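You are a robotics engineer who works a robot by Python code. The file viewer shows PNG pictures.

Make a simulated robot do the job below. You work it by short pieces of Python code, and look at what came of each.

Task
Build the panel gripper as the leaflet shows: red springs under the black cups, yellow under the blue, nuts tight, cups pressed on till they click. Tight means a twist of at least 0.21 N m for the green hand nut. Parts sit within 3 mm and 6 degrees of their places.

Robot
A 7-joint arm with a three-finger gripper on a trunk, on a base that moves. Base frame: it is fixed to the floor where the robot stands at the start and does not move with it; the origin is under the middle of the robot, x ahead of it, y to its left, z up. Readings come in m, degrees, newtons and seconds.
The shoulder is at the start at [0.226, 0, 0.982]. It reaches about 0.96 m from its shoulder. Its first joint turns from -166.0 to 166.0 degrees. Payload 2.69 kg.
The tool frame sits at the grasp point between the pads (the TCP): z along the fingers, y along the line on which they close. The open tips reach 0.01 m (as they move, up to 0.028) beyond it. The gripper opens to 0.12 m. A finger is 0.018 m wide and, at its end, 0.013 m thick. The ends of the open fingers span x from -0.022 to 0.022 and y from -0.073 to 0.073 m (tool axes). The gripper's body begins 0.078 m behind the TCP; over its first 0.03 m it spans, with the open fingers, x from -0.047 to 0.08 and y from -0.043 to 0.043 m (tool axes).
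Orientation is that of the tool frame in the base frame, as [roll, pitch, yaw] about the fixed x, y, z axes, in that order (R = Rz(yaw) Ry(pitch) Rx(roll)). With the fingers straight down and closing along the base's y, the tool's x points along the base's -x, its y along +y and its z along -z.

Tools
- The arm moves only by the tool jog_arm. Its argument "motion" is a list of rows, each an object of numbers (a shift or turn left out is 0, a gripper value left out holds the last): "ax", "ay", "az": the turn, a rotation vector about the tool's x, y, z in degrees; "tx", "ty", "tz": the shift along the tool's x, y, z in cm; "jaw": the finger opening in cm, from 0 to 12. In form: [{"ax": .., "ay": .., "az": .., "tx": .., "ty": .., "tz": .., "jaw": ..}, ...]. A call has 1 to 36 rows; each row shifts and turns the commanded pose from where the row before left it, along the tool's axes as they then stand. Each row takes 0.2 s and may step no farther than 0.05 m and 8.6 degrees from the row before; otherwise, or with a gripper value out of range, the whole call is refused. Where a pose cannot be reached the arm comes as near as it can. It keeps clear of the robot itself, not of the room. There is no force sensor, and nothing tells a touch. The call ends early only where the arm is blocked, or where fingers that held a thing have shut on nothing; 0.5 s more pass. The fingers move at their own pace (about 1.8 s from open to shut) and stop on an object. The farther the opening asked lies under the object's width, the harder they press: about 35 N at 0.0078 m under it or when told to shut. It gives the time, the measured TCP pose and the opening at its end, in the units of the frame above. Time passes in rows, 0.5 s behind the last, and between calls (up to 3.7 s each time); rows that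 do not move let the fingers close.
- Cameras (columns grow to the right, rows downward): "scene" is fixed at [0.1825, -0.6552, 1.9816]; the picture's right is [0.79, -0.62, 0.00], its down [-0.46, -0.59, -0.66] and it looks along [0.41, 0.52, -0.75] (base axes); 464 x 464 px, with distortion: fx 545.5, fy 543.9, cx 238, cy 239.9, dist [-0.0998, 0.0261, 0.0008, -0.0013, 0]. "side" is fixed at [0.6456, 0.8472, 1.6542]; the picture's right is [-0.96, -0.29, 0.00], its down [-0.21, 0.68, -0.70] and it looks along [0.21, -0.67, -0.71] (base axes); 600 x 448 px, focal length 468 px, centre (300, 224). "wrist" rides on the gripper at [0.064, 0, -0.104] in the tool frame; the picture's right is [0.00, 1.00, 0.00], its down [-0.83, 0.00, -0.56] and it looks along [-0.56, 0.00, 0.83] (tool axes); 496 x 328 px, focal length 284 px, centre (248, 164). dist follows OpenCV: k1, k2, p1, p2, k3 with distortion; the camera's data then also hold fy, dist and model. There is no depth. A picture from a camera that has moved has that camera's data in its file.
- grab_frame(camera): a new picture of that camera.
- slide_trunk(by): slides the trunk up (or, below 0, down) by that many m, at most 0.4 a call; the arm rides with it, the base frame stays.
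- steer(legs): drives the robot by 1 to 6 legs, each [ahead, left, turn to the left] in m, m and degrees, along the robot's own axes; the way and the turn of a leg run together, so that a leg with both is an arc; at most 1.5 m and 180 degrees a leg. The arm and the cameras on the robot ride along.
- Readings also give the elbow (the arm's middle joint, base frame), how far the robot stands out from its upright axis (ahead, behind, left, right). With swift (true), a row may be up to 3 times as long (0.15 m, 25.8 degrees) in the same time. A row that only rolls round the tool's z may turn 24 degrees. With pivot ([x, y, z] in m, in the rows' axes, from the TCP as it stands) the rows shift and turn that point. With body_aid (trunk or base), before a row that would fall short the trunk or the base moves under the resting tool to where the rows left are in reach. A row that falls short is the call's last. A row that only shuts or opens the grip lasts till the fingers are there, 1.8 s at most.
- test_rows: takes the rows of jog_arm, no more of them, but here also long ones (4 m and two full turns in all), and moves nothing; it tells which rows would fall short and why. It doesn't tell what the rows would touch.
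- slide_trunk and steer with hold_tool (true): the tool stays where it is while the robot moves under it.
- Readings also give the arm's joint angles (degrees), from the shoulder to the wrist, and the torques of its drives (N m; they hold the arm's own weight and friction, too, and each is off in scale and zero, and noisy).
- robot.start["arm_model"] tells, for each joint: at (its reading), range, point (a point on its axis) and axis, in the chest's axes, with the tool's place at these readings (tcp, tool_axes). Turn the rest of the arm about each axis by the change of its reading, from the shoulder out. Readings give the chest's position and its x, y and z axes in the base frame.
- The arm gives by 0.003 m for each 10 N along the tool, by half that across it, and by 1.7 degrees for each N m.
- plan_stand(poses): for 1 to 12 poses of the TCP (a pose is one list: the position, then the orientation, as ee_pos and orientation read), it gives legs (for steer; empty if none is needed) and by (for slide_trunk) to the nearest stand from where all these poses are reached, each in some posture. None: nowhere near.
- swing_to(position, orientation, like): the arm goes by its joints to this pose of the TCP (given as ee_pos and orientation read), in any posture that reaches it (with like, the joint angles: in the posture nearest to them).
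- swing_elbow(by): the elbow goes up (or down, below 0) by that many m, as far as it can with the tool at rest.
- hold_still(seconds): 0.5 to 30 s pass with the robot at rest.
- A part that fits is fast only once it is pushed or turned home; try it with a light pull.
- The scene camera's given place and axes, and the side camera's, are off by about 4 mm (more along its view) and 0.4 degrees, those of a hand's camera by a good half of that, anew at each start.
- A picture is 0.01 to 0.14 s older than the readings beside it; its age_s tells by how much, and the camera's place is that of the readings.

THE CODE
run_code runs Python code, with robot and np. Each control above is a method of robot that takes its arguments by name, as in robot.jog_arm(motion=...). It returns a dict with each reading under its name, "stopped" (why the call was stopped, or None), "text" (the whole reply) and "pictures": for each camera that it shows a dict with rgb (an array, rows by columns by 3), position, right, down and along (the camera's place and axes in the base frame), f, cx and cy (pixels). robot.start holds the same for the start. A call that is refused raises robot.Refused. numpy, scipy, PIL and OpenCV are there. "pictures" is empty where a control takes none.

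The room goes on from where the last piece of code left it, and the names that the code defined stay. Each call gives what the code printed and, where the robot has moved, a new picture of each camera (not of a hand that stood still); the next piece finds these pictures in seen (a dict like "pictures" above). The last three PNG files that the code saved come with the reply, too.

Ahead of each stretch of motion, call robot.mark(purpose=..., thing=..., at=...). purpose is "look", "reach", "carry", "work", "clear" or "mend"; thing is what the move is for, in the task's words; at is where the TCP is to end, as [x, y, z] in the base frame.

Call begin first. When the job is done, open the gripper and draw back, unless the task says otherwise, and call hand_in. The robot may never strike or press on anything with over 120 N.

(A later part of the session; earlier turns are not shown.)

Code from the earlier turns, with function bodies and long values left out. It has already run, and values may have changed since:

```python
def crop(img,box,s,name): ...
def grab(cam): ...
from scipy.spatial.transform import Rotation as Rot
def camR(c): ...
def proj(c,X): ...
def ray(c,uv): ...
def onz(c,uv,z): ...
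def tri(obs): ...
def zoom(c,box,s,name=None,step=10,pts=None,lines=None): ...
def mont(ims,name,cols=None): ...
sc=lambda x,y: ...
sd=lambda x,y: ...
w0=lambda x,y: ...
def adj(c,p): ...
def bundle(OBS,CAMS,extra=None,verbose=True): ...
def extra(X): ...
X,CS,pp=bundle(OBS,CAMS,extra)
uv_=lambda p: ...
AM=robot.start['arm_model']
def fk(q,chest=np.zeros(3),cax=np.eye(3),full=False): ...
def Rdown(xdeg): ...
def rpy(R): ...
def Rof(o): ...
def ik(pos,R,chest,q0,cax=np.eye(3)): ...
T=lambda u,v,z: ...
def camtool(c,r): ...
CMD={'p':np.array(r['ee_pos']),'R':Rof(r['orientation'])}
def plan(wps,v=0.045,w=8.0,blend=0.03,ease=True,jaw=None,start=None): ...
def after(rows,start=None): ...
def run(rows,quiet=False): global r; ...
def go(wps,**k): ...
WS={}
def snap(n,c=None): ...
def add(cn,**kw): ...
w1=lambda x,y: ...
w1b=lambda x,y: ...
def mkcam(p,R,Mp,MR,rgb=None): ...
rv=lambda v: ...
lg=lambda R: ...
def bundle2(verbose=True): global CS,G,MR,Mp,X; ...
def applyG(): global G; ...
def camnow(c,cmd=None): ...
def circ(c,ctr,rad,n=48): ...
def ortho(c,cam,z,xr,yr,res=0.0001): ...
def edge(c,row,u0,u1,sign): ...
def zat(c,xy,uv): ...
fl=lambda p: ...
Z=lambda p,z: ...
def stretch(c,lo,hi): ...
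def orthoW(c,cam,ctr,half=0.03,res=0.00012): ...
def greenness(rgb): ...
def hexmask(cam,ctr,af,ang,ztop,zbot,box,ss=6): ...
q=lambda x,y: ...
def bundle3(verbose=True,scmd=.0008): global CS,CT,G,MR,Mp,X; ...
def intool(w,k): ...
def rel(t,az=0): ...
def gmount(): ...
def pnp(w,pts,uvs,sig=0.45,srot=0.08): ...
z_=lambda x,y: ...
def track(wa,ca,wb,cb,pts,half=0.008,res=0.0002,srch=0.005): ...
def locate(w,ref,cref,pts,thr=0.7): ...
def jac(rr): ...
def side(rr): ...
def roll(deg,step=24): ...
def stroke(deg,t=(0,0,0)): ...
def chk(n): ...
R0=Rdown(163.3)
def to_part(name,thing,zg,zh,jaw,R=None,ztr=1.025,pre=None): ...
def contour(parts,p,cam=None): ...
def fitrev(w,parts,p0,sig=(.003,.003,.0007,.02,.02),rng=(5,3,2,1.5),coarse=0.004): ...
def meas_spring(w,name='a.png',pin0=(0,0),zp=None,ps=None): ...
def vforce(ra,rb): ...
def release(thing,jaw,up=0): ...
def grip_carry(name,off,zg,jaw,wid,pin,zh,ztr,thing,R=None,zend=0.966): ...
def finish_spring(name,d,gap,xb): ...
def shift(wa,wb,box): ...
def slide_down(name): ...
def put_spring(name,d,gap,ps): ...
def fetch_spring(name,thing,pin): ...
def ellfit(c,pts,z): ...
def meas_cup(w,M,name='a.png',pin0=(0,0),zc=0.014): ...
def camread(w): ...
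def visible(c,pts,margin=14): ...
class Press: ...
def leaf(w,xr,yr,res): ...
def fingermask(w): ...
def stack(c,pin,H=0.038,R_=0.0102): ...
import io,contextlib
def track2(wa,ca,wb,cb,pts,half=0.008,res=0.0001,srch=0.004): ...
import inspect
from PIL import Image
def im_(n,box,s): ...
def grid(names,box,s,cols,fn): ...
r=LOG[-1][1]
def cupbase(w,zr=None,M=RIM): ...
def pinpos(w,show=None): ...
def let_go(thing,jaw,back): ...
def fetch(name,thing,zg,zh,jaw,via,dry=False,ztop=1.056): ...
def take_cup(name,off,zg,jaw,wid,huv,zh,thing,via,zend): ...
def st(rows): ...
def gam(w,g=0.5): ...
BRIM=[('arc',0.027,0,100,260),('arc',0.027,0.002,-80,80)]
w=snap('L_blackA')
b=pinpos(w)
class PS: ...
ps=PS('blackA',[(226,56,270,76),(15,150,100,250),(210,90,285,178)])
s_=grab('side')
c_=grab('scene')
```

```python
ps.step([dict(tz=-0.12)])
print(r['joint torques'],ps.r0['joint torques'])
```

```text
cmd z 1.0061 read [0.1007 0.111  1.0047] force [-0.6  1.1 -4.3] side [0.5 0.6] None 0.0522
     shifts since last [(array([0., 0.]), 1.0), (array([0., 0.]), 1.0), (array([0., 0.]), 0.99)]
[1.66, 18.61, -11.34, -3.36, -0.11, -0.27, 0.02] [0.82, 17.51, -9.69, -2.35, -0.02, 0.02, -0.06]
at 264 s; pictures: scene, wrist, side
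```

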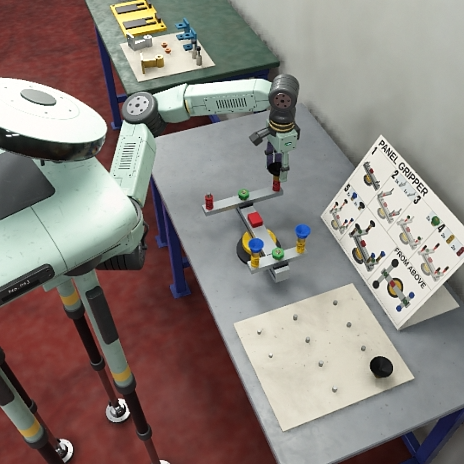

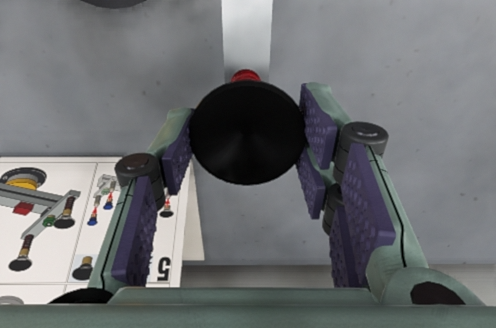

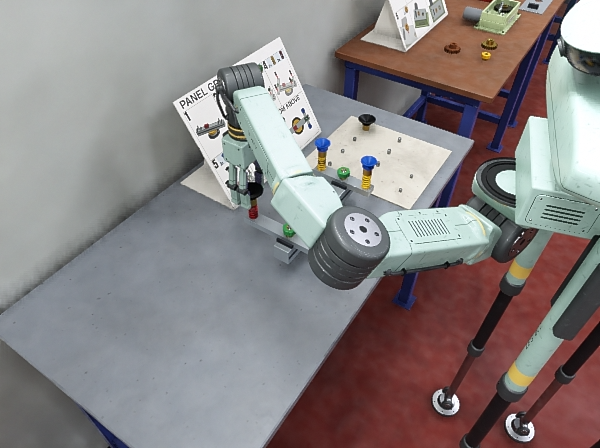

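```python
ps.step([dict(tz=-0.09)])
print(r['joint torques'])
```

```text
cmd z 1.0070 read [0.1007 0.111  1.0047] force [-1.2  0.4 -8.1] side [ 0.9 -0.1] None 0.0522
     shifts since last [(array([0., 0.]), 1.0), (array([0., 0.]), 1.0), (array([0., 0.]), 0.99)]
[1.04, 20.19, -12.45, -3.97, 0.1, -0.26, 0.02]
at 264 s; pictures: scene, wrist, side
```

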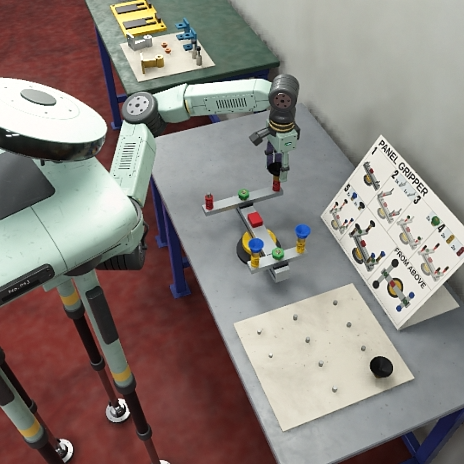

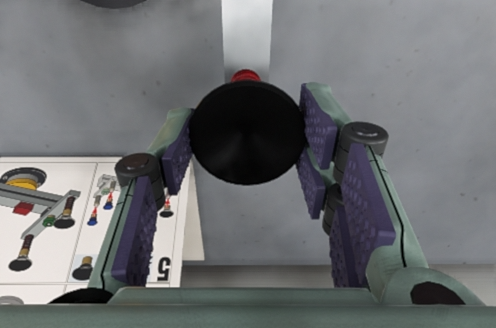

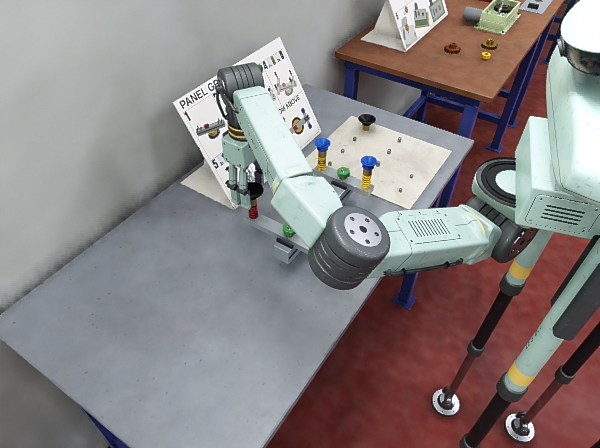

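```python
let_go('black cup',6.8,0.3)
for n in WS:
    if n.startswith('G_'): print(n,np.round(uv_(np.array(WS[n]['r']['ee_pos'])),3),'elbow',np.round(uv_(np.array(WS[n]['r']['elbow'])),3))
print(np.round(uv_(np.array(r['elbow'])),3), r['opening'])
fetch('blackB','black cup',0.873,0.906,6.8,[T(0.105,-0.2,1.054)],dry=True,ztop=1.058)
```

```text
G_redA [ 0.148 -0.246  0.872] elbow [-0.036  0.067  1.117]
G_redB [-0.094 -0.349  0.872] elbow [-0.028  0.004  1.127]
G_yelA [ 0.06  -0.249  0.871] elbow [-0.046  0.094  1.123]
G_yelB [ 0.043 -0.307  0.869] elbow [-0.032  0.048  1.114]
G_blueA [-0.022 -0.254  0.873] elbow [-0.053  0.105  1.122]
G_blueB [-0.087 -0.415  0.869] elbow [-0.02  -0.061  1.126]
G_blackA [ 0.108 -0.316  0.871] elbow [-0.021  0.02   1.098]
[-0.211  0.264  1.149] 0.0684
[[ 0.1    0.111  1.016]
 [ 0.1    0.111  1.04 ]
 [ 0.1    0.091  1.058]
 [ 0.101  0.047  1.057]
 [ 0.102  0.004  1.057]
 [ 0.102 -0.04   1.056]
 [ 0.103 -0.084  1.055]
 [ 0.104 -0.127  1.055]
 [ 0.105 -0.171  1.054]
 [ 0.105 -0.214  1.048]
 [ 0.106 -0.254  1.031]
 [ 0.106 -0.294  1.013]
 [ 0.106 -0.334  0.996]
 [ 0.107 -0.374  0.979]
 [ 0.107 -0.414  0.961]
 [ 0.108 -0.453  0.943]
 [ 0.108 -0.461  0.918]
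 [ 0.108 -0.461  0.906]]
18 every row is in reach
at 265 s; pictures: scene, wrist, side
```

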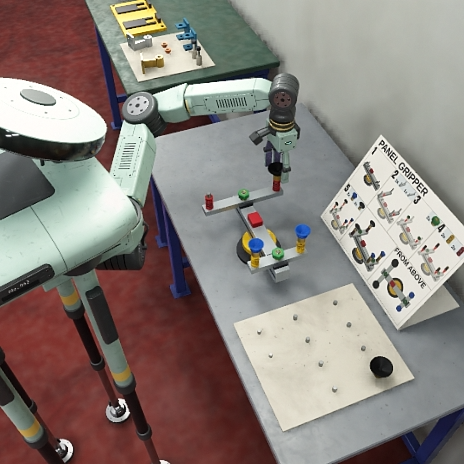

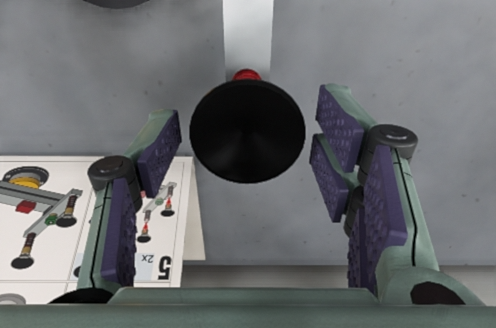

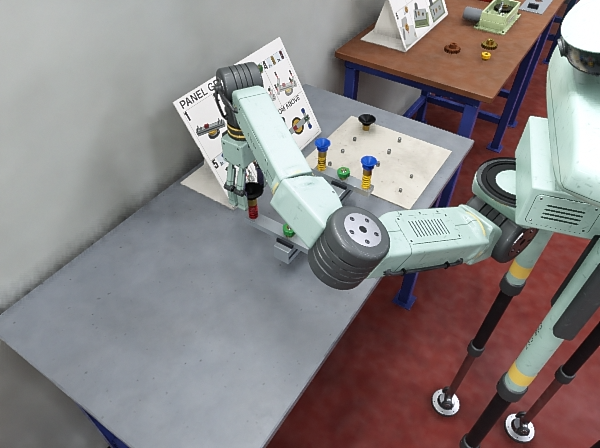

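```python
print(AM)
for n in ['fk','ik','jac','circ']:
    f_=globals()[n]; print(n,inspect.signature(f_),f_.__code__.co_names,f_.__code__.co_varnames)
print(r['text'])
```

```text
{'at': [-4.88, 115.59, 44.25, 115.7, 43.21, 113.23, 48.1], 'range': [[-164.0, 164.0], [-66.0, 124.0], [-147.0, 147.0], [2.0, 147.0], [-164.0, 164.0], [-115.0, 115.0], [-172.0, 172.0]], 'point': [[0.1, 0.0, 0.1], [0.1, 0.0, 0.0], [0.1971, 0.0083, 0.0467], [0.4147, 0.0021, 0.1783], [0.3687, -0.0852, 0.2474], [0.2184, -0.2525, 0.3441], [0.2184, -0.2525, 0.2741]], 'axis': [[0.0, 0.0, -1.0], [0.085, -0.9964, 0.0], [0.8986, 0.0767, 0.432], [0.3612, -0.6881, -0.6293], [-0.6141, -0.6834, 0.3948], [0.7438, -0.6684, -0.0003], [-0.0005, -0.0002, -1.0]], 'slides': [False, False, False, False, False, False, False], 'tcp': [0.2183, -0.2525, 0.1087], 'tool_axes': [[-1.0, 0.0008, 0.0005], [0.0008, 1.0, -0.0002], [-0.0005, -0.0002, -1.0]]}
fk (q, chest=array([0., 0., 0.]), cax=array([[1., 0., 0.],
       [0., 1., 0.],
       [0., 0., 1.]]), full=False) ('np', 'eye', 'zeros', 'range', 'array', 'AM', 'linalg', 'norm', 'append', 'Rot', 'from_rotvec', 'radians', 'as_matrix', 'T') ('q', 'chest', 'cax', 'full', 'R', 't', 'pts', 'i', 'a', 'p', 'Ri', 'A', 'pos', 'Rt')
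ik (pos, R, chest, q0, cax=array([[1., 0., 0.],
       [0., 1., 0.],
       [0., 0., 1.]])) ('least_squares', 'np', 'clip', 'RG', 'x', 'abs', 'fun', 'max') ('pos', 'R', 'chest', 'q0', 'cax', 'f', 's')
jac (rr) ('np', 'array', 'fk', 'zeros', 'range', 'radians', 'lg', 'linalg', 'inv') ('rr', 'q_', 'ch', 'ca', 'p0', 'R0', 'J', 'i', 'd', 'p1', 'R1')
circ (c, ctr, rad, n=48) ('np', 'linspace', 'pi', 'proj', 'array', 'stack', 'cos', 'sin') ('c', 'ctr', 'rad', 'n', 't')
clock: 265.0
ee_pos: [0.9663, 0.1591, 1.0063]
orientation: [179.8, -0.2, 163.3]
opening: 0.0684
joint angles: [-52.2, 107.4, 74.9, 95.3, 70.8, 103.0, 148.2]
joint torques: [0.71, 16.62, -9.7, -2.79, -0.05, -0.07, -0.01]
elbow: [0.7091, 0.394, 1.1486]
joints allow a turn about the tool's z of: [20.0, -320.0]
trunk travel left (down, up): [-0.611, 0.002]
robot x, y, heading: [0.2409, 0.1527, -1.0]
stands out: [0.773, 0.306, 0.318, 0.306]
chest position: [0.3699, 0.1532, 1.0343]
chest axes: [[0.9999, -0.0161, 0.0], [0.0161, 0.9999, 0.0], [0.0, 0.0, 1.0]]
at 265 s; pictures: none, as the robot has not moved
```

```python
def joints(q,chest,cax):
    R_=np.eye(3); t_=np.zeros(3); out=[]
    A_=np.array(cax).T
    for i in range(7):
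        a_=np.array(AM['axis'][i]); a_/=np.linalg.norm(a_); p_=np.array(AM['point'][i])
        out.append((A_@(R_@p_+t_)+np.array(chest),A_@(R_@a_)))
        Ri=Rot.from_rotvec(a_*np.radians(q[i]-AM['at'][i])).as_matrix()
        t_=t_+R_@(p_-Ri@p_); R_=R_@Ri
    out.append((A_@(R_@np.array(AM['tcp'])+t_)+np.array(chest),None))
    return out
J_=joints(r['joint angles'],r['chest position'],r['chest axes'])
for p_,a_ in J_: print(np.round(p_,3),np.round(uv_(p_),3),a_)
s_=grab('side'); c_=grab('scene')
def ring(p_,a_,rad):
    e1=np.cross(a_,[1,0.2,0.1]); e1/=np.linalg.norm(e1); e2=np.cross(a_,e1)
    t_=np.linspace(0,2*np.pi,40)
    return p_+rad*(np.outer(np.cos(t_),e1)+np.outer(np.sin(t_),e2))
pe,ae=J_[3]
ims=[]
for pic,cam,box in [(s_,CS['SD'],(250,150,540,310)),(c_,CS['SC'],(60,50,260,290))]:
    ls=[np.array([proj(cam,x_) for x_ in ring(pe+ae*h_,ae,0.055)]).reshape(-1,2) for h_ in (-0.05,0.05)]
    ls.append(np.array([proj(cam,x_[0]) for x_ in J_]).reshape(-1,2))
    ims.append(zoom(pic,box,4,lines=ls,step=20))
ims[0].save('a.png'); ims[1].save('b.png')
```

```text
[0.47  0.152 1.134] [-0.372 -0.036  1.134] [ 0.  0. -1.]
[0.47  0.152 1.034] [-0.372 -0.036  1.034] [ 0.7802 -0.6256  0.    ]
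[0.534 0.232 1.067] [-0.333  0.06   1.067] [0.5969 0.7445 0.2991]
[0.71  0.396 1.151] [-0.211  0.267  1.151] [ 0.3839  0.0623 -0.9213]
[0.807 0.336 1.187] [-0.101  0.237  1.187] [ 0.6463 -0.7307  0.2199]
[0.966 0.157 1.241] [0.102 0.11  1.241] [0.749  0.6626 0.    ]
[0.965 0.157 1.171] [0.102 0.11  1.171] [-0.0033  0.0038 -1.    ]
[0.965 0.158 1.006] [0.101 0.111 1.006] None
at 265 s; pictures: a.png, b.png
```

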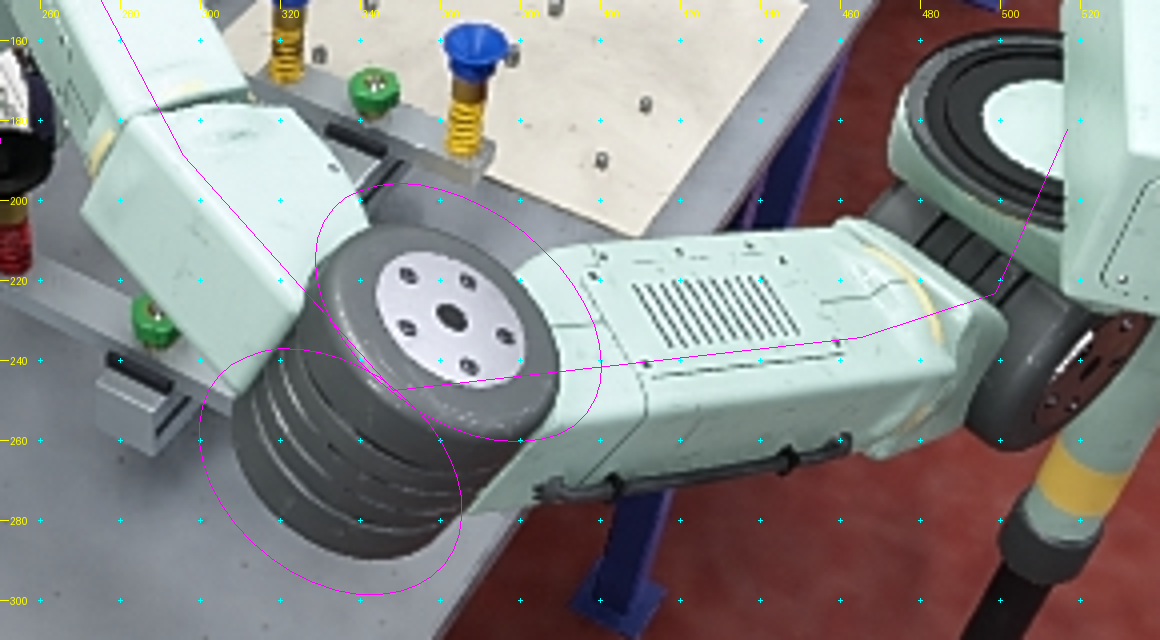

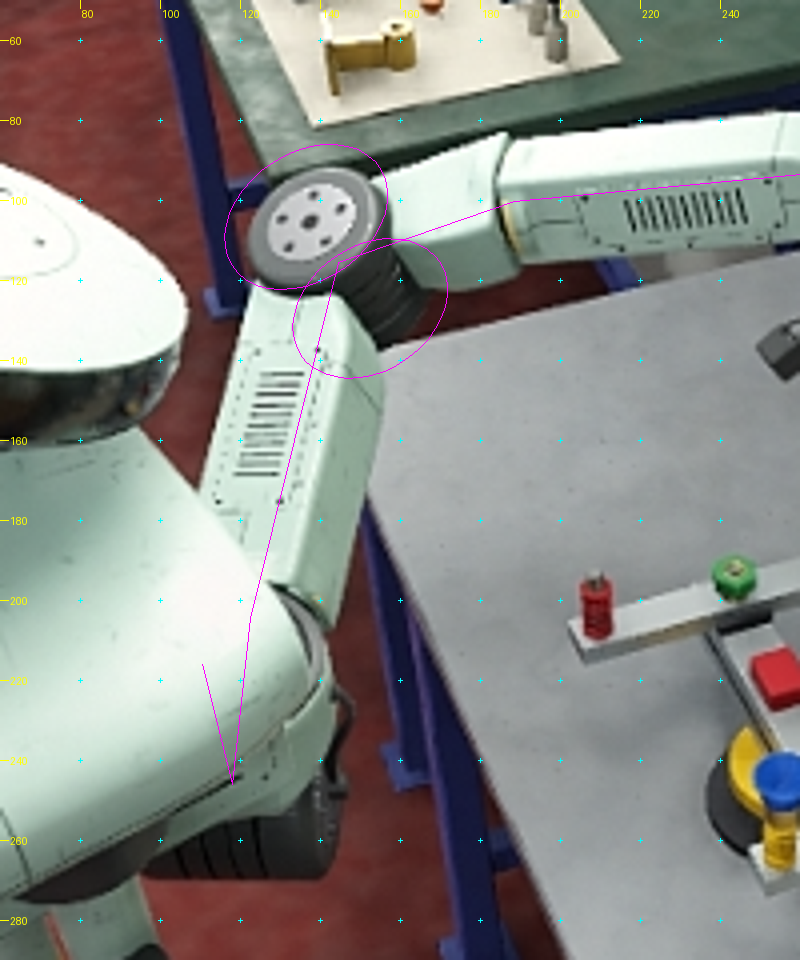

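```python
ch_=np.array(r['chest position']); ca_=np.array(r['chest axes'])
def sim(q0,targets):
    q_=np.array(q0,float); out=[]
    p0,Rr=fk(q_,ch_,ca_)
    for tg in targets:
        n_=int(np.linalg.norm(tg-p0)/0.01)+1
        for k_ in range(1,n_+1):
            pt=p0+(tg-p0)*k_/n_
            for it in range(2):
                pc_,Rc=fk(q_,ch_,ca_)
                Jm=np.zeros((6,7))
                for i in range(7):
                    dq=q_.copy(); dq[i]+=0.01; p1,R1=fk(dq,ch_,ca_)
                    Jm[:3,i]=(p1-pc_)/0.01; Jm[3:,i]=Rot.from_matrix(R1@np.linalg.inv(Rc)).as_rotvec()/0.01
                q_=q_+np.linalg.pinv(Jm)@np.r_[pt-pc_,Rot.from_matrix(Rr@np.linalg.inv(Rc)).as_rotvec()]
        p0=tg; out.append((np.round(q_,1),np.round(uv_(joints(q_,ch_,ca_)[3][0]),3)))
    return out
print('check', sim(WS['P_blueB4']['r']['joint angles'],[T(0.061,-0.119,1.056),T(0.079,-0.195,1.048),T(0.108,-0.317,0.94),T(0.108,-0.316,0.871)])[-1], WS['G_blackA']['r']['joint angles'])
print('check', sim(WS['G_blackA']['r']['joint angles'],[T(0.108,-0.317,0.92),T(0.112,-0.205,1.068),T(0.1,0.111,1.05),T(0.1,0.111,1.03)])[-1], WS['C_blackA']['r']['joint angles'])
path=[T(0.1,0.111,1.058),T(0.105,-0.2,1.054),T(0.108,-0.461,0.94),T(0.108,-0.461,0.871),T(0.108,-0.461,0.92),T(0.012,-0.2,1.07),T(-0.1,0.114,1.05),T(-0.1,0.114,1.0)]
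for o_ in sim(r['joint angles'],path): print(o_)
```

```text
check (array([  0.8, 100.5,  90.2,  89.3,  79.2,  90.3, 105.8]), array([-0.021,  0.021,  1.1  ])) [1.0, 100.2, 89.8, 89.1, 79.8, 90.7, 105.8]
check (array([-49.5, 103.1,  67.7,  93.3,  74.9, 111.1, 146.8]), array([-0.196,  0.266,  1.129])) [-50.6, 106.4, 70.7, 93.1, 72.1, 107.7, 147.9]
(array([-50.9, 111.3,  71.7,  90.1,  67.6, 107.2, 149.8]), array([-0.209,  0.255,  1.176]))
(array([-15.5, 118.3,  79.7,  88.2,  61.4, 100.2, 117.9]), array([-0.085,  0.096,  1.21 ]))
(array([ 26.3, 108.2,  96.7,  60.5,  70.7,  93.6, 109.5]), array([-0.041, -0.134,  1.143]))
(array([ 25.1, 103.4,  99.4,  64.6,  73.6,  87.7, 107.6]), array([-0.031, -0.128,  1.112]))
(array([ 25.8, 106.9,  97.4,  62. ,  71.5,  91.8, 108.8]), array([-0.038, -0.132,  1.134]))
(array([-23.1, 120.1,  69.9, 104. ,  55.2,  99.8, 106.3]), array([-0.113,  0.129,  1.225]))
(array([-72.5,  96.9,  49.3, 124.1,  58.3, 118.2, 133.5]), array([-0.333,  0.318,  1.1  ]))
(array([-74. ,  91.8,  54.2, 129.6,  63.8, 115.8, 133.5]), array([-0.341,  0.323,  1.066]))
at 265 s; pictures: none, as the robot has not moved
```

```python
with contextlib.redirect_stdout(io.StringIO()) as o_:
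    w=fetch('blackB','black cup',0.873,0.906,6.8,[T(0.105,-0.2,1.054)],ztop=1.058)
print('\n'.join(o_.getvalue().splitlines()[-4:]))
print('elbow',uv_(np.array(r['elbow'])))
p,Ls=fitrev(w,BRIM,[0,0,0.046,0,0],sig=(0.01,0.01,0.004,0.01,0.01),coarse=.006)
print(p)
mont([zoom(gam(w),(165,30,330,185),4,lines=list(Ls))],'a.png',1)
```

```text
18 every row is in reach
t 269.5 stop None uvz [ 0.1051 -0.4594  0.905 ] err mm [-2.1  2.1 -1. ] deg [ 0.28  0.23 -0.  ] open 0.0684 
   q [24.8, 103.8, 94.2, 64.0, 75.6, 92.6, 107.2] tq [0.63, 23.13, -8.71, -1.7, -0.07, 0.01, 0.0] chest [0.3698, 0.1532, 1.0339]
H_blackB cam in tool(read) [ 0.0624  0.0002 -0.1032] (cmd) [ 0.0645  0.0012 -0.1025] regrab diff [0. 0. 0.]
elbow [-0.0307 -0.1245  1.1168]
[-0.0032 -0.0021  0.0467  0.0003  0.0028]
at 270 s; pictures: scene, wrist, side, a.png
```

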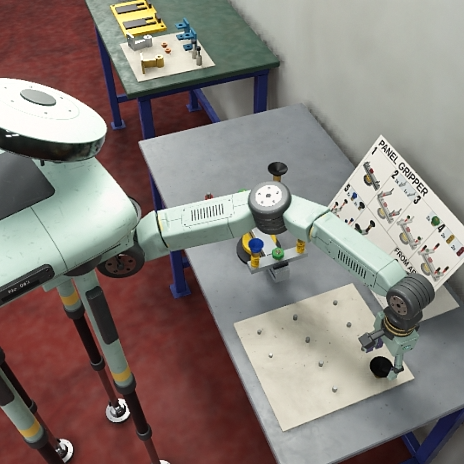

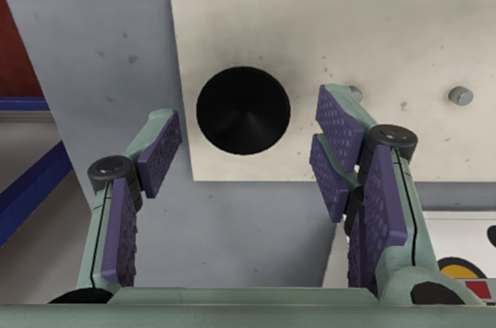

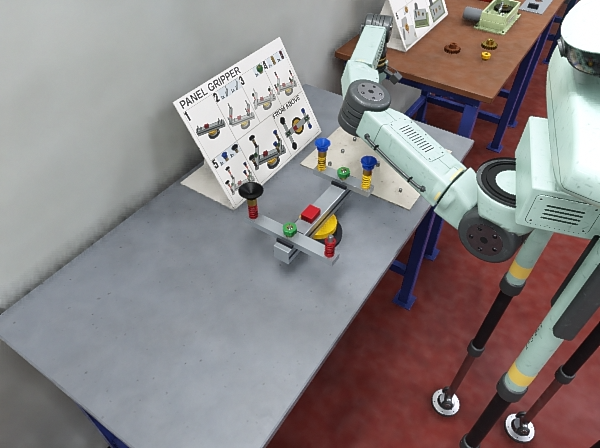

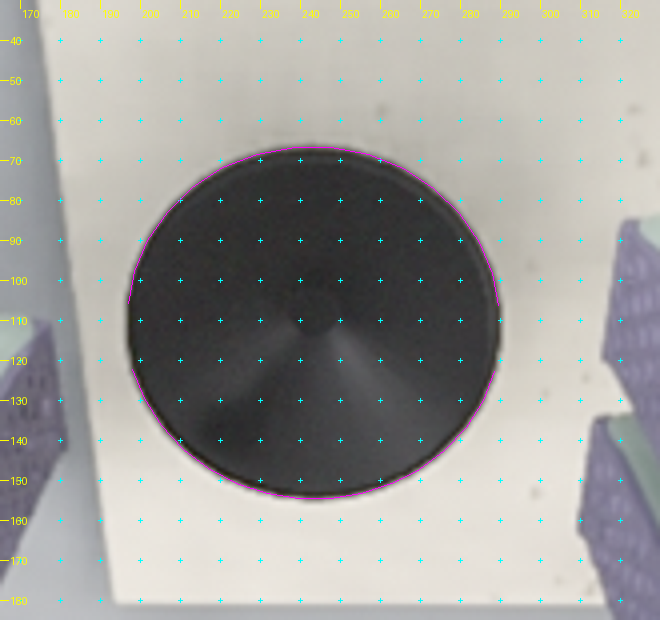

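```python
w=take_cup('blackB',(-1.7,-1.7),0.873,4.2,0.0525,(-0.1000,0.1130),1.029,'black cup',[T(0.016,-0.205,1.069),T(-0.045,-0.04,1.072)],1.005)
ims=[]
for n in ['G_blackB']+(['C_blackB'] if w else []):
    ww=WS[n]
    M=[('arc',0.027,0,125,235),('arc',0.027,0.002,-50,50)]
    a=fitrev(ww,M,[0.0,0,0.012,0,0],sig=(0.01,0.01,0.005,0.01,0.01),coarse=0.004); print(n,'rim',np.round(a[0][:3]*1000,1))
    ls=list(a[1])
    if n[0]=='C': ls+=list(pinpos(ww)[1])
    ims.append(zoom(gam(ww,0.7),(180,40,315,200),5,lines=ls))
mont(ims,'a.png',2)
```

```text
t 271.4 stop None uvz [ 0.1088 -0.4602  0.8718] err mm [ 0.   2.3 -1.2] deg [ 0.28  0.23 -0.  ] open 0.0526 
   q [24.9, 101.3, 95.6, 64.3, 77.2, 90.2, 107.2] tq [0.69, 23.28, -8.45, -1.7, -0.03, 0.05, -0.09] chest [0.3698, 0.1532, 1.0339]
G_blackB cam in tool(read) [ 0.0638 -0.0011 -0.1031] (cmd) [ 0.0639  0.0008 -0.1022] regrab diff [0. 0. 0.]
[[ 0.109 -0.462  0.885]
 [ 0.109 -0.462  0.909]
 [ 0.1   -0.436  0.934]
 [ 0.087 -0.4    0.955]
 [ 0.074 -0.364  0.976]
 [ 0.06  -0.328  0.997]
 [ 0.047 -0.292  1.018]
 [ 0.034 -0.255  1.039]
 [ 0.021 -0.219  1.061]
 [ 0.007 -0.18   1.069]
 [-0.008 -0.139  1.07 ]
 [-0.024 -0.098  1.071]
 [-0.039 -0.057  1.072]
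 [-0.054 -0.016  1.068]
 [-0.068  0.025  1.062]
 [-0.083  0.066  1.056]
 [-0.098  0.106  1.049]
 [-0.1    0.113  1.036]
 [-0.1    0.113  1.029]]
19 every row is in reach
t 275.7 stop None uvz [-0.0995  0.1134  1.0282] err mm [ 0.6  0.3 -0.8] deg [ 0.28  0.23 -0.  ] open 0.0526 
   q [-82.0, 107.5, 57.2, 126.4, 55.6, 104.1, 141.9] tq [0.48, 11.5, -7.69, -4.06, 0.09, 0.08, -0.03] chest [0.3699, 0.1531, 1.0336]
C_blackB cam in tool(read) [ 0.0637 -0.0001 -0.1053] (cmd) [ 0.0627 -0.0001 -0.1048] regrab diff [0. 0. 0.]
G_blackB rim [ 0.4  0.3 13.6]
C_blackB rim [ 0.7  0.3 12.9]
spring base [  0.1   0.3 110.2]
at 276 s; pictures: scene, wrist, side, a.png
```

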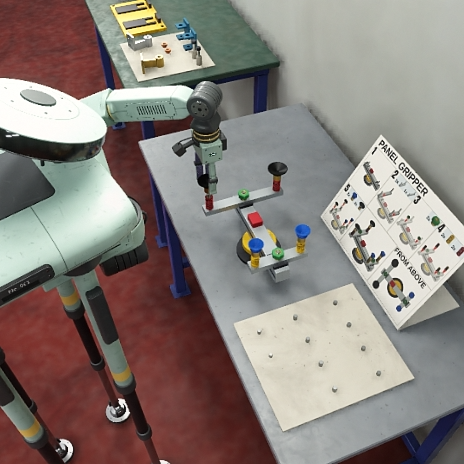

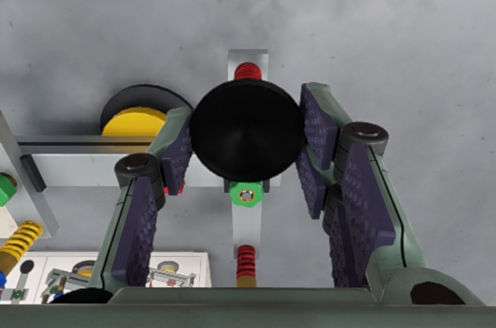

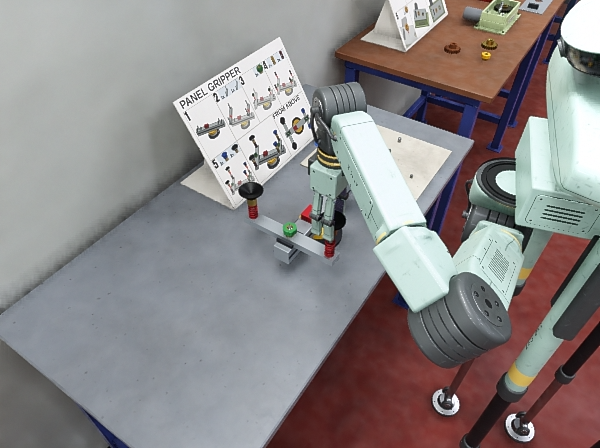

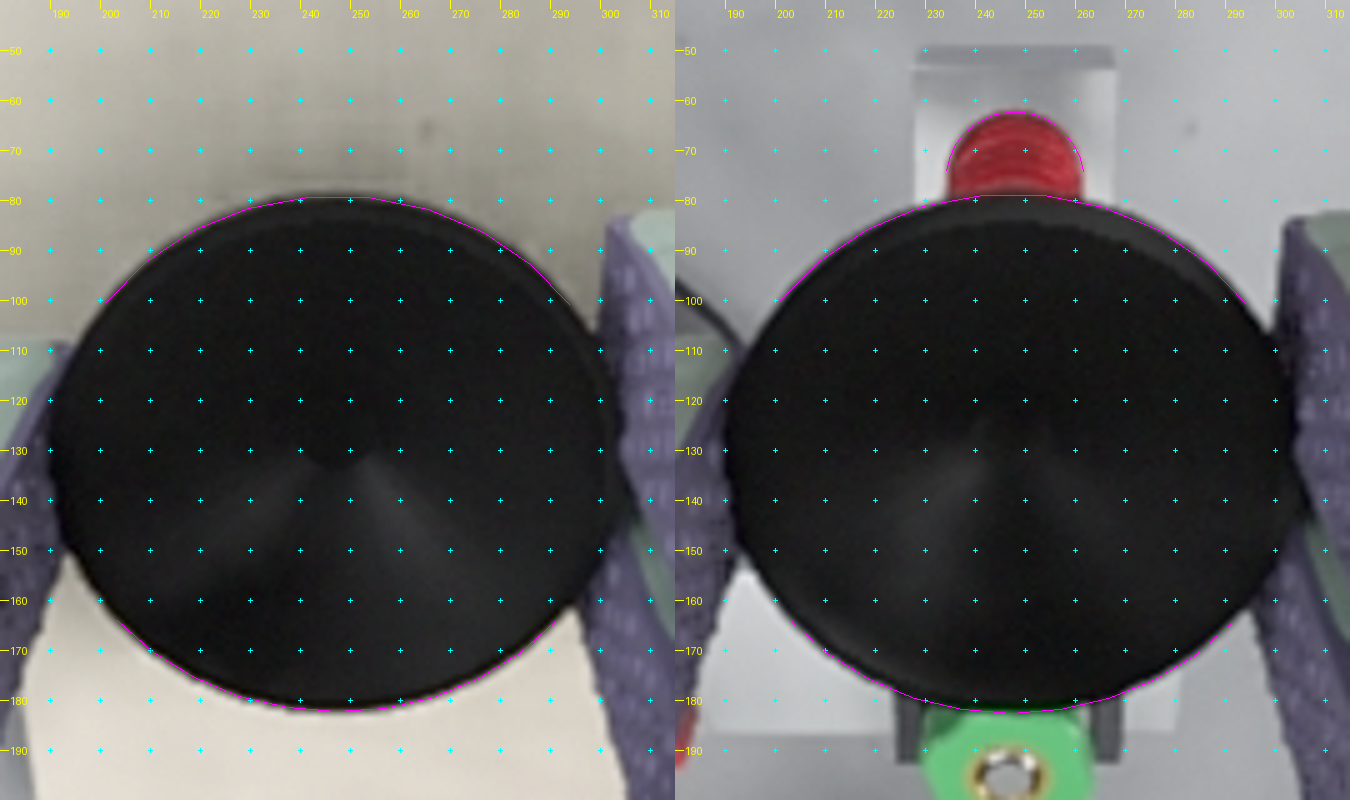

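```python
WS['L_blackB']=WS['C_blackB']
ps=PS('blackB',[(224,46,272,74),(15,130,110,215),(210,90,285,178)])
robot.mark(purpose='work',thing='black cup',at=fl(Z(CMD['p'],1.006)))
ps.step([dict(tz=0.45,tx=-0.03),dict(tz=0.35),dict(tz=0.3),dict(tz=0.35),dict(tz=0.35)])
if ps.f[2]<2.5:
    sd_=side(r)
    ps.step([dict(tz=0.18,tx=float(np.clip(sd_[0]*0.025,-0.08,0.08)),ty=float(np.clip(sd_[1]*0.025,-0.08,0.08)))]+[dict(tz=0.14)]*4)
    if ps.f[2]<7:
        d_=min(0.3,(9.3-max(ps.f[2],0))/32)
        ps.step([dict(tz=d_/2)]*2)
s_=grab('side'); c_=grab('scene')
mont([zoom(gam(ps.wp,0.7),(203,40,293,130),5),zoom(s_,(305,205,355,262),9),zoom(c_,(183,160,233,215),9)],'a.png',3)
```

```text
cmd z 1.0110 read [-0.1004  0.1148  1.0117] force [-0.8 -0.2  0.3] side [ 0.6 -1.1] None 0.0526
     shifts since last [(array([-1.6,  5. ]), 0.86), (array([-8.,  8.]), 0.89), (array([0., 0.]), 0.99)]
cmd z 1.0036 read [-0.0997  0.114   1.0065] force [-4.  -1.   5.1] side [ 3.4 -2.8] None 0.0526
     shifts since last [(array([0.2, 2. ]), 0.97), (array([-4. ,  3.6]), 0.99), (array([0., 0.]), 1.0)]
cmd z 1.0023 read [-0.0996  0.114   1.0064] force [-4.2 -0.   7.6] side [ 3.8 -1.9] None 0.0526
     shifts since last [(array([0., 0.]), 0.99), (array([0., 0.]), 1.0), (array([0., 0.]), 1.0)]
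at 279 s; pictures: scene, wrist, side, a.png
```

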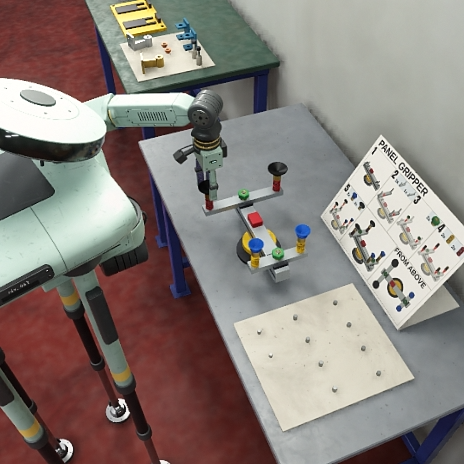

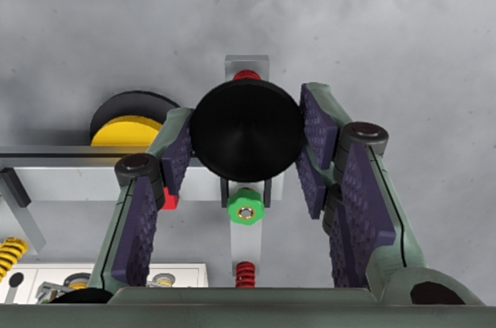

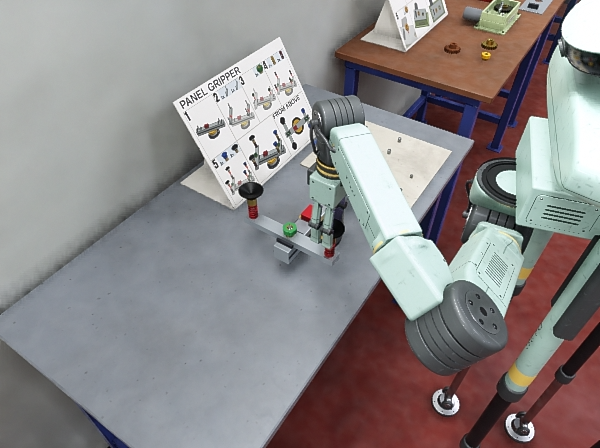

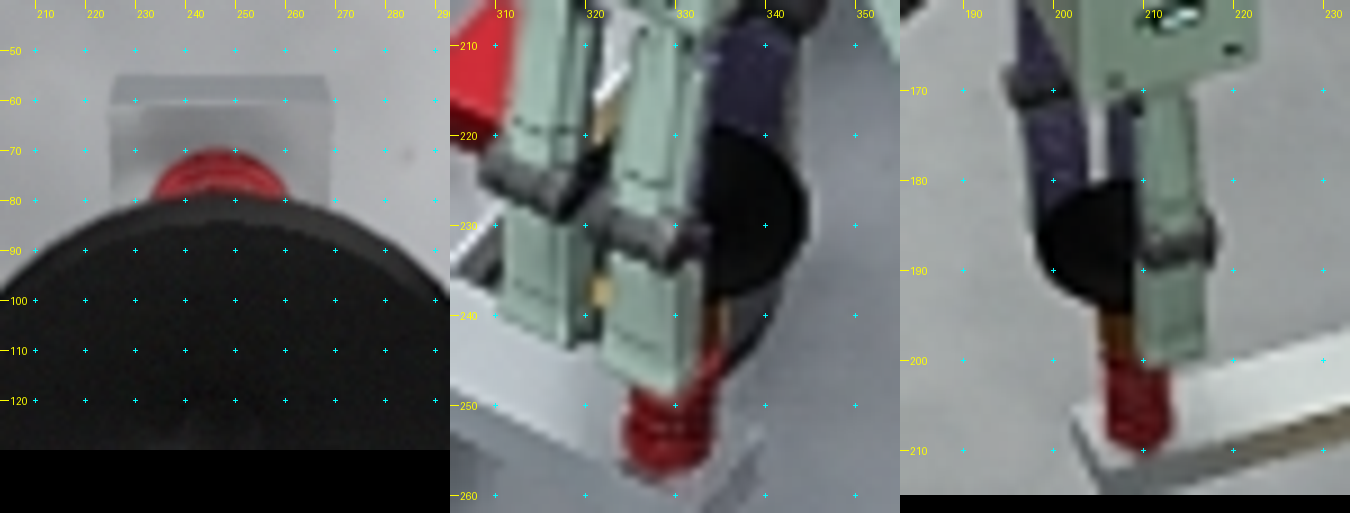

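```python
ps.step([dict(tz=-0.16,tx=0.04,ty=-0.03),dict(tz=-0.15),dict(tz=-0.12),dict(tz=-0.08)])
if ps.f[2]>-5.8 and ps.z<1.0075:
    ps.step([dict(tz=-float(np.clip((ps.f[2]+6.8)/32,0.05,0.12)))])
```

```text
cmd z 1.0074 read [-0.0996  0.114   1.0065] force [-1.4 -1.6 -7.6] side [ 0.5 -2.7] None 0.0526
     shifts since last [(array([0., 0.]), 0.99), (array([0., 0.]), 1.0), (array([0., 0.]), 1.0)]
at 280 s; pictures: scene, wrist, side
```

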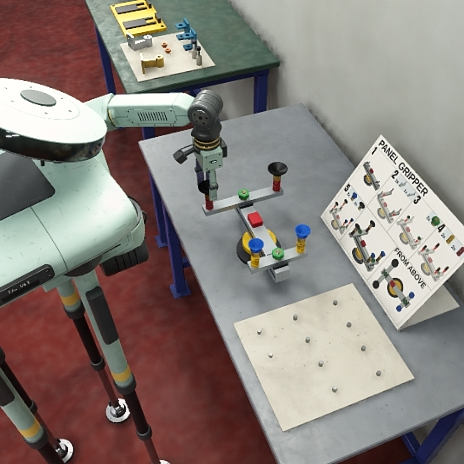

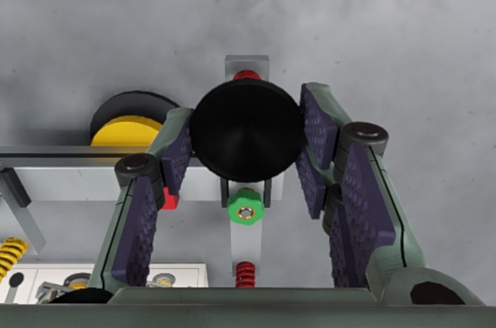

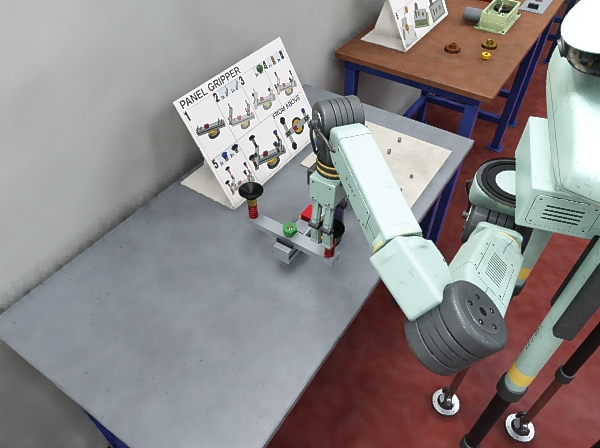

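```python
endp=T(-0.125,0.10,1.17)
robot.mark(purpose='clear',thing='black cup',at=fl(endp))
run([dict(tz=0.24,ty=-0.02),dict(jaw=7.0)],quiet=True)
print(r['opening'])
rows=plan([(Z(CMD['p'],1.065),R0,0.028),(endp,R0)],blend=0.02)
rows[2]['jaw']=10
tt=robot.test_rows(motion=rows); print(tt['text'])
if 'every row' in tt['text'] and r['opening']>0.066:
    run(rows)
    w=snap('END')
    s_=grab('side'); c_=grab('scene')
    mont([zoom(s_,(220,110,420,290),4,step=1000),zoom(c_,(180,140,330,300),4.5,step=1000)],'a.png',2)
    Image.fromarray(w['rgb']).resize((1240,820),Image.LANCZOS).save('b.png')
```

```text
0.0695
would fall short: row 5, 6 (row 5: the arm would meet the robot's body; short by 0.009 m and 0.0 degrees; another posture of the arm reaches the last pose; with body_aid the robot looks for a place from which the rows are in reach)
at 281 s; pictures: scene, wrist, side
```

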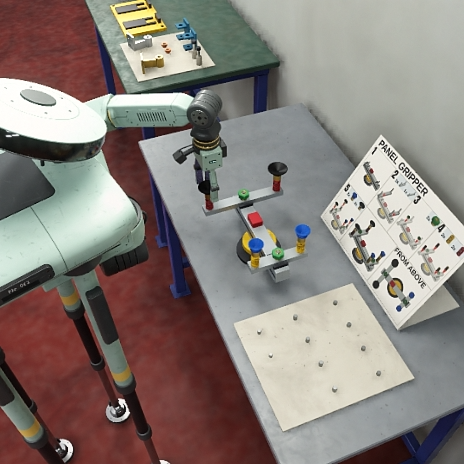

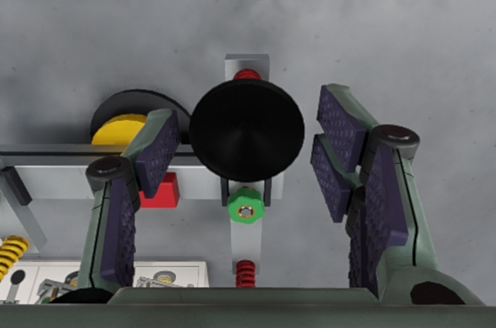

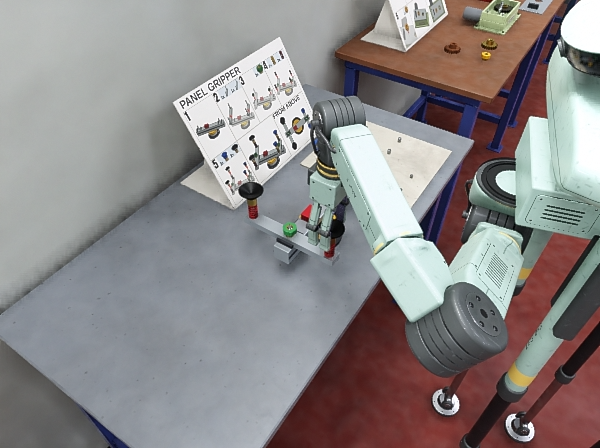

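```python
C_={}
for uvz in [(-0.1,0.113,1.16),(-0.08,0.113,1.16),(-0.06,0.12,1.17),(-0.1,0.2,1.15),(-0.08,0.2,1.16),(-0.06,0.06,1.16),(-0.1,0.24,1.13)]:
    rows=plan([(Z(CMD['p'],1.065),R0,0.028),(T(*uvz),R0)],blend=0.02); rows[2]['jaw']=10
    C_[uvz]=rows
    print(uvz,len(rows),robot.test_rows(motion=rows)['text'][:130], sim(r['joint angles'],[Z(CMD['p'],1.06),T(*uvz)])[-1])
```

```text
(-0.1, 0.113, 1.16) 6 would fall short: row 6 (row 6: the arm would meet the robot's body; short by 0.016 m and 0.0 degrees; another posture of the arm  (array([-79.2, 117.1,  46.9, 109.1,  46.2, 115.2, 144.8]), array([-0.372,  0.275,  1.22 ]))
(-0.08, 0.113, 1.16) 6 would fall short: row 6 (row 6: the arm would meet the robot's body; short by 0.009 m and 0.0 degrees; another posture of the arm  (array([-76.5, 118. ,  49.4, 106.6,  47.8, 114.6, 145.5]), array([-0.356,  0.272,  1.224]))
(-0.06, 0.12, 1.17) 6 would fall short: row 6 (row 6: the arm would meet the robot's body; short by 0.015 m and 0.0 degrees; another posture of the arm  (array([-73.6, 119.2,  51.5, 101.9,  49.4, 115.5, 147.6]), array([-0.34 ,  0.267,  1.229]))
(-0.1, 0.2, 1.15) 6 would fall short: row 5, 6 (row 5: the arm would meet the robot's body; short by 0.008 m and 0.0 degrees; another posture of the a (array([-82.6, 112. ,  50. , 103.3,  55.1, 119.5, 157.5]), array([-0.391,  0.29 ,  1.19 ]))
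(-0.08, 0.2, 1.16) 6 would fall short: row 5, 6 (row 5: the arm would meet the robot's body; short by 0.013 m and 0.0 degrees; another posture of the a (array([-79.5, 113.8,  51.6,  99.3,  55.9, 119.6, 158.3]), array([-0.372,  0.286,  1.2  ]))
(-0.06, 0.06, 1.16) 6 every row is in reach (array([-70.6, 122.1,  51.2, 106.8,  45.2, 110.8, 139.4]), array([-0.325,  0.255,  1.244]))
(-0.1, 0.24, 1.13) 7 would fall short: row 7 (row 7: the arm would meet the robot's body; short by 0.012 m and 0.0 degrees; another posture of the arm  (array([-84.1, 108.9,  52.5, 101.8,  60.2, 119.7, 163.5]), array([-0.4  ,  0.298,  1.171]))
at 281 s; pictures: scene, wrist, side
```

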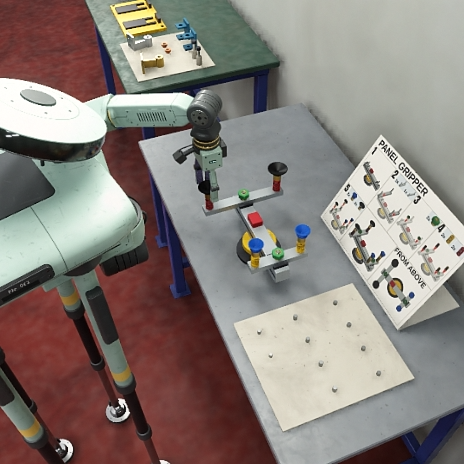

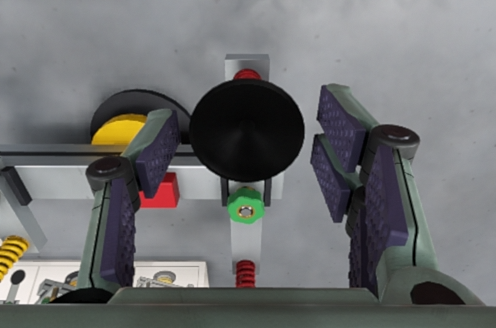

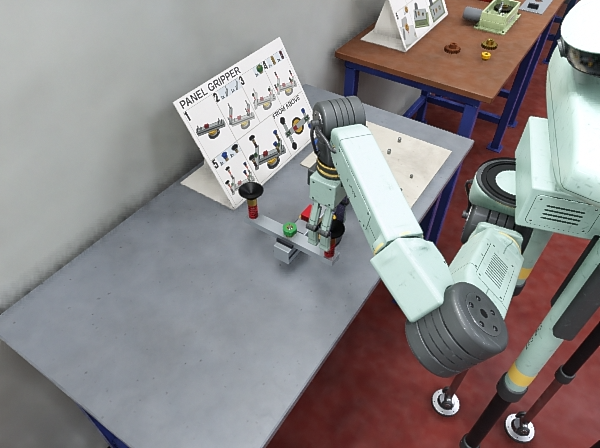

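```python
endp=T(-0.055,0.055,1.145)
rows=plan([(Z(CMD['p'],1.065),R0,0.028),(endp,R0)],blend=0.02); rows[2]['jaw']=10
tt=robot.test_rows(motion=rows); print(tt['text'])
print(np.round([uv_(after(rows[:i+1])['p']) for i in range(len(rows))],3))
if 'every row' in tt['text']:
    robot.mark(purpose='clear',thing='black cup',at=fl(endp))
    run(rows)
    w=snap('END')
    s_=grab('side'); c_=grab('scene')
    mont([zoom(s_,(220,110,420,290),4,step=1000),zoom(c_,(180,140,330,300),4.5,step=1000)],'a.png',2)
    Image.fromarray(w['rgb']).resize((1240,820),Image.LANCZOS).save('b.png')
```

```text
every row is in reach
[[-0.1    0.112  1.018]
 [-0.1    0.112  1.043]
 [-0.097  0.108  1.069]
 [-0.08   0.087  1.1  ]
 [-0.063  0.066  1.13 ]
 [-0.055  0.055  1.145]]
t 282.3 stop None uvz [-0.0551  0.0543  1.1458] err mm [-0.3 -0.7  0.8] deg [ 0.41 -0.02 -0.  ] open 0.0995 
   q [-67.3, 119.1, 51.5, 108.3, 47.4, 111.6, 136.0] tq [0.31, 11.36, -7.1, -4.74, 0.09, -0.06, -0.01] chest [0.3702, 0.153, 1.033]
END cam in tool(read) [ 0.0622  0.0018 -0.1022] (cmd) [ 0.0622  0.0004 -0.1031] regrab diff [0. 0. 0.]
at 282 s; pictures: scene, wrist, side, a.png, b.png
```

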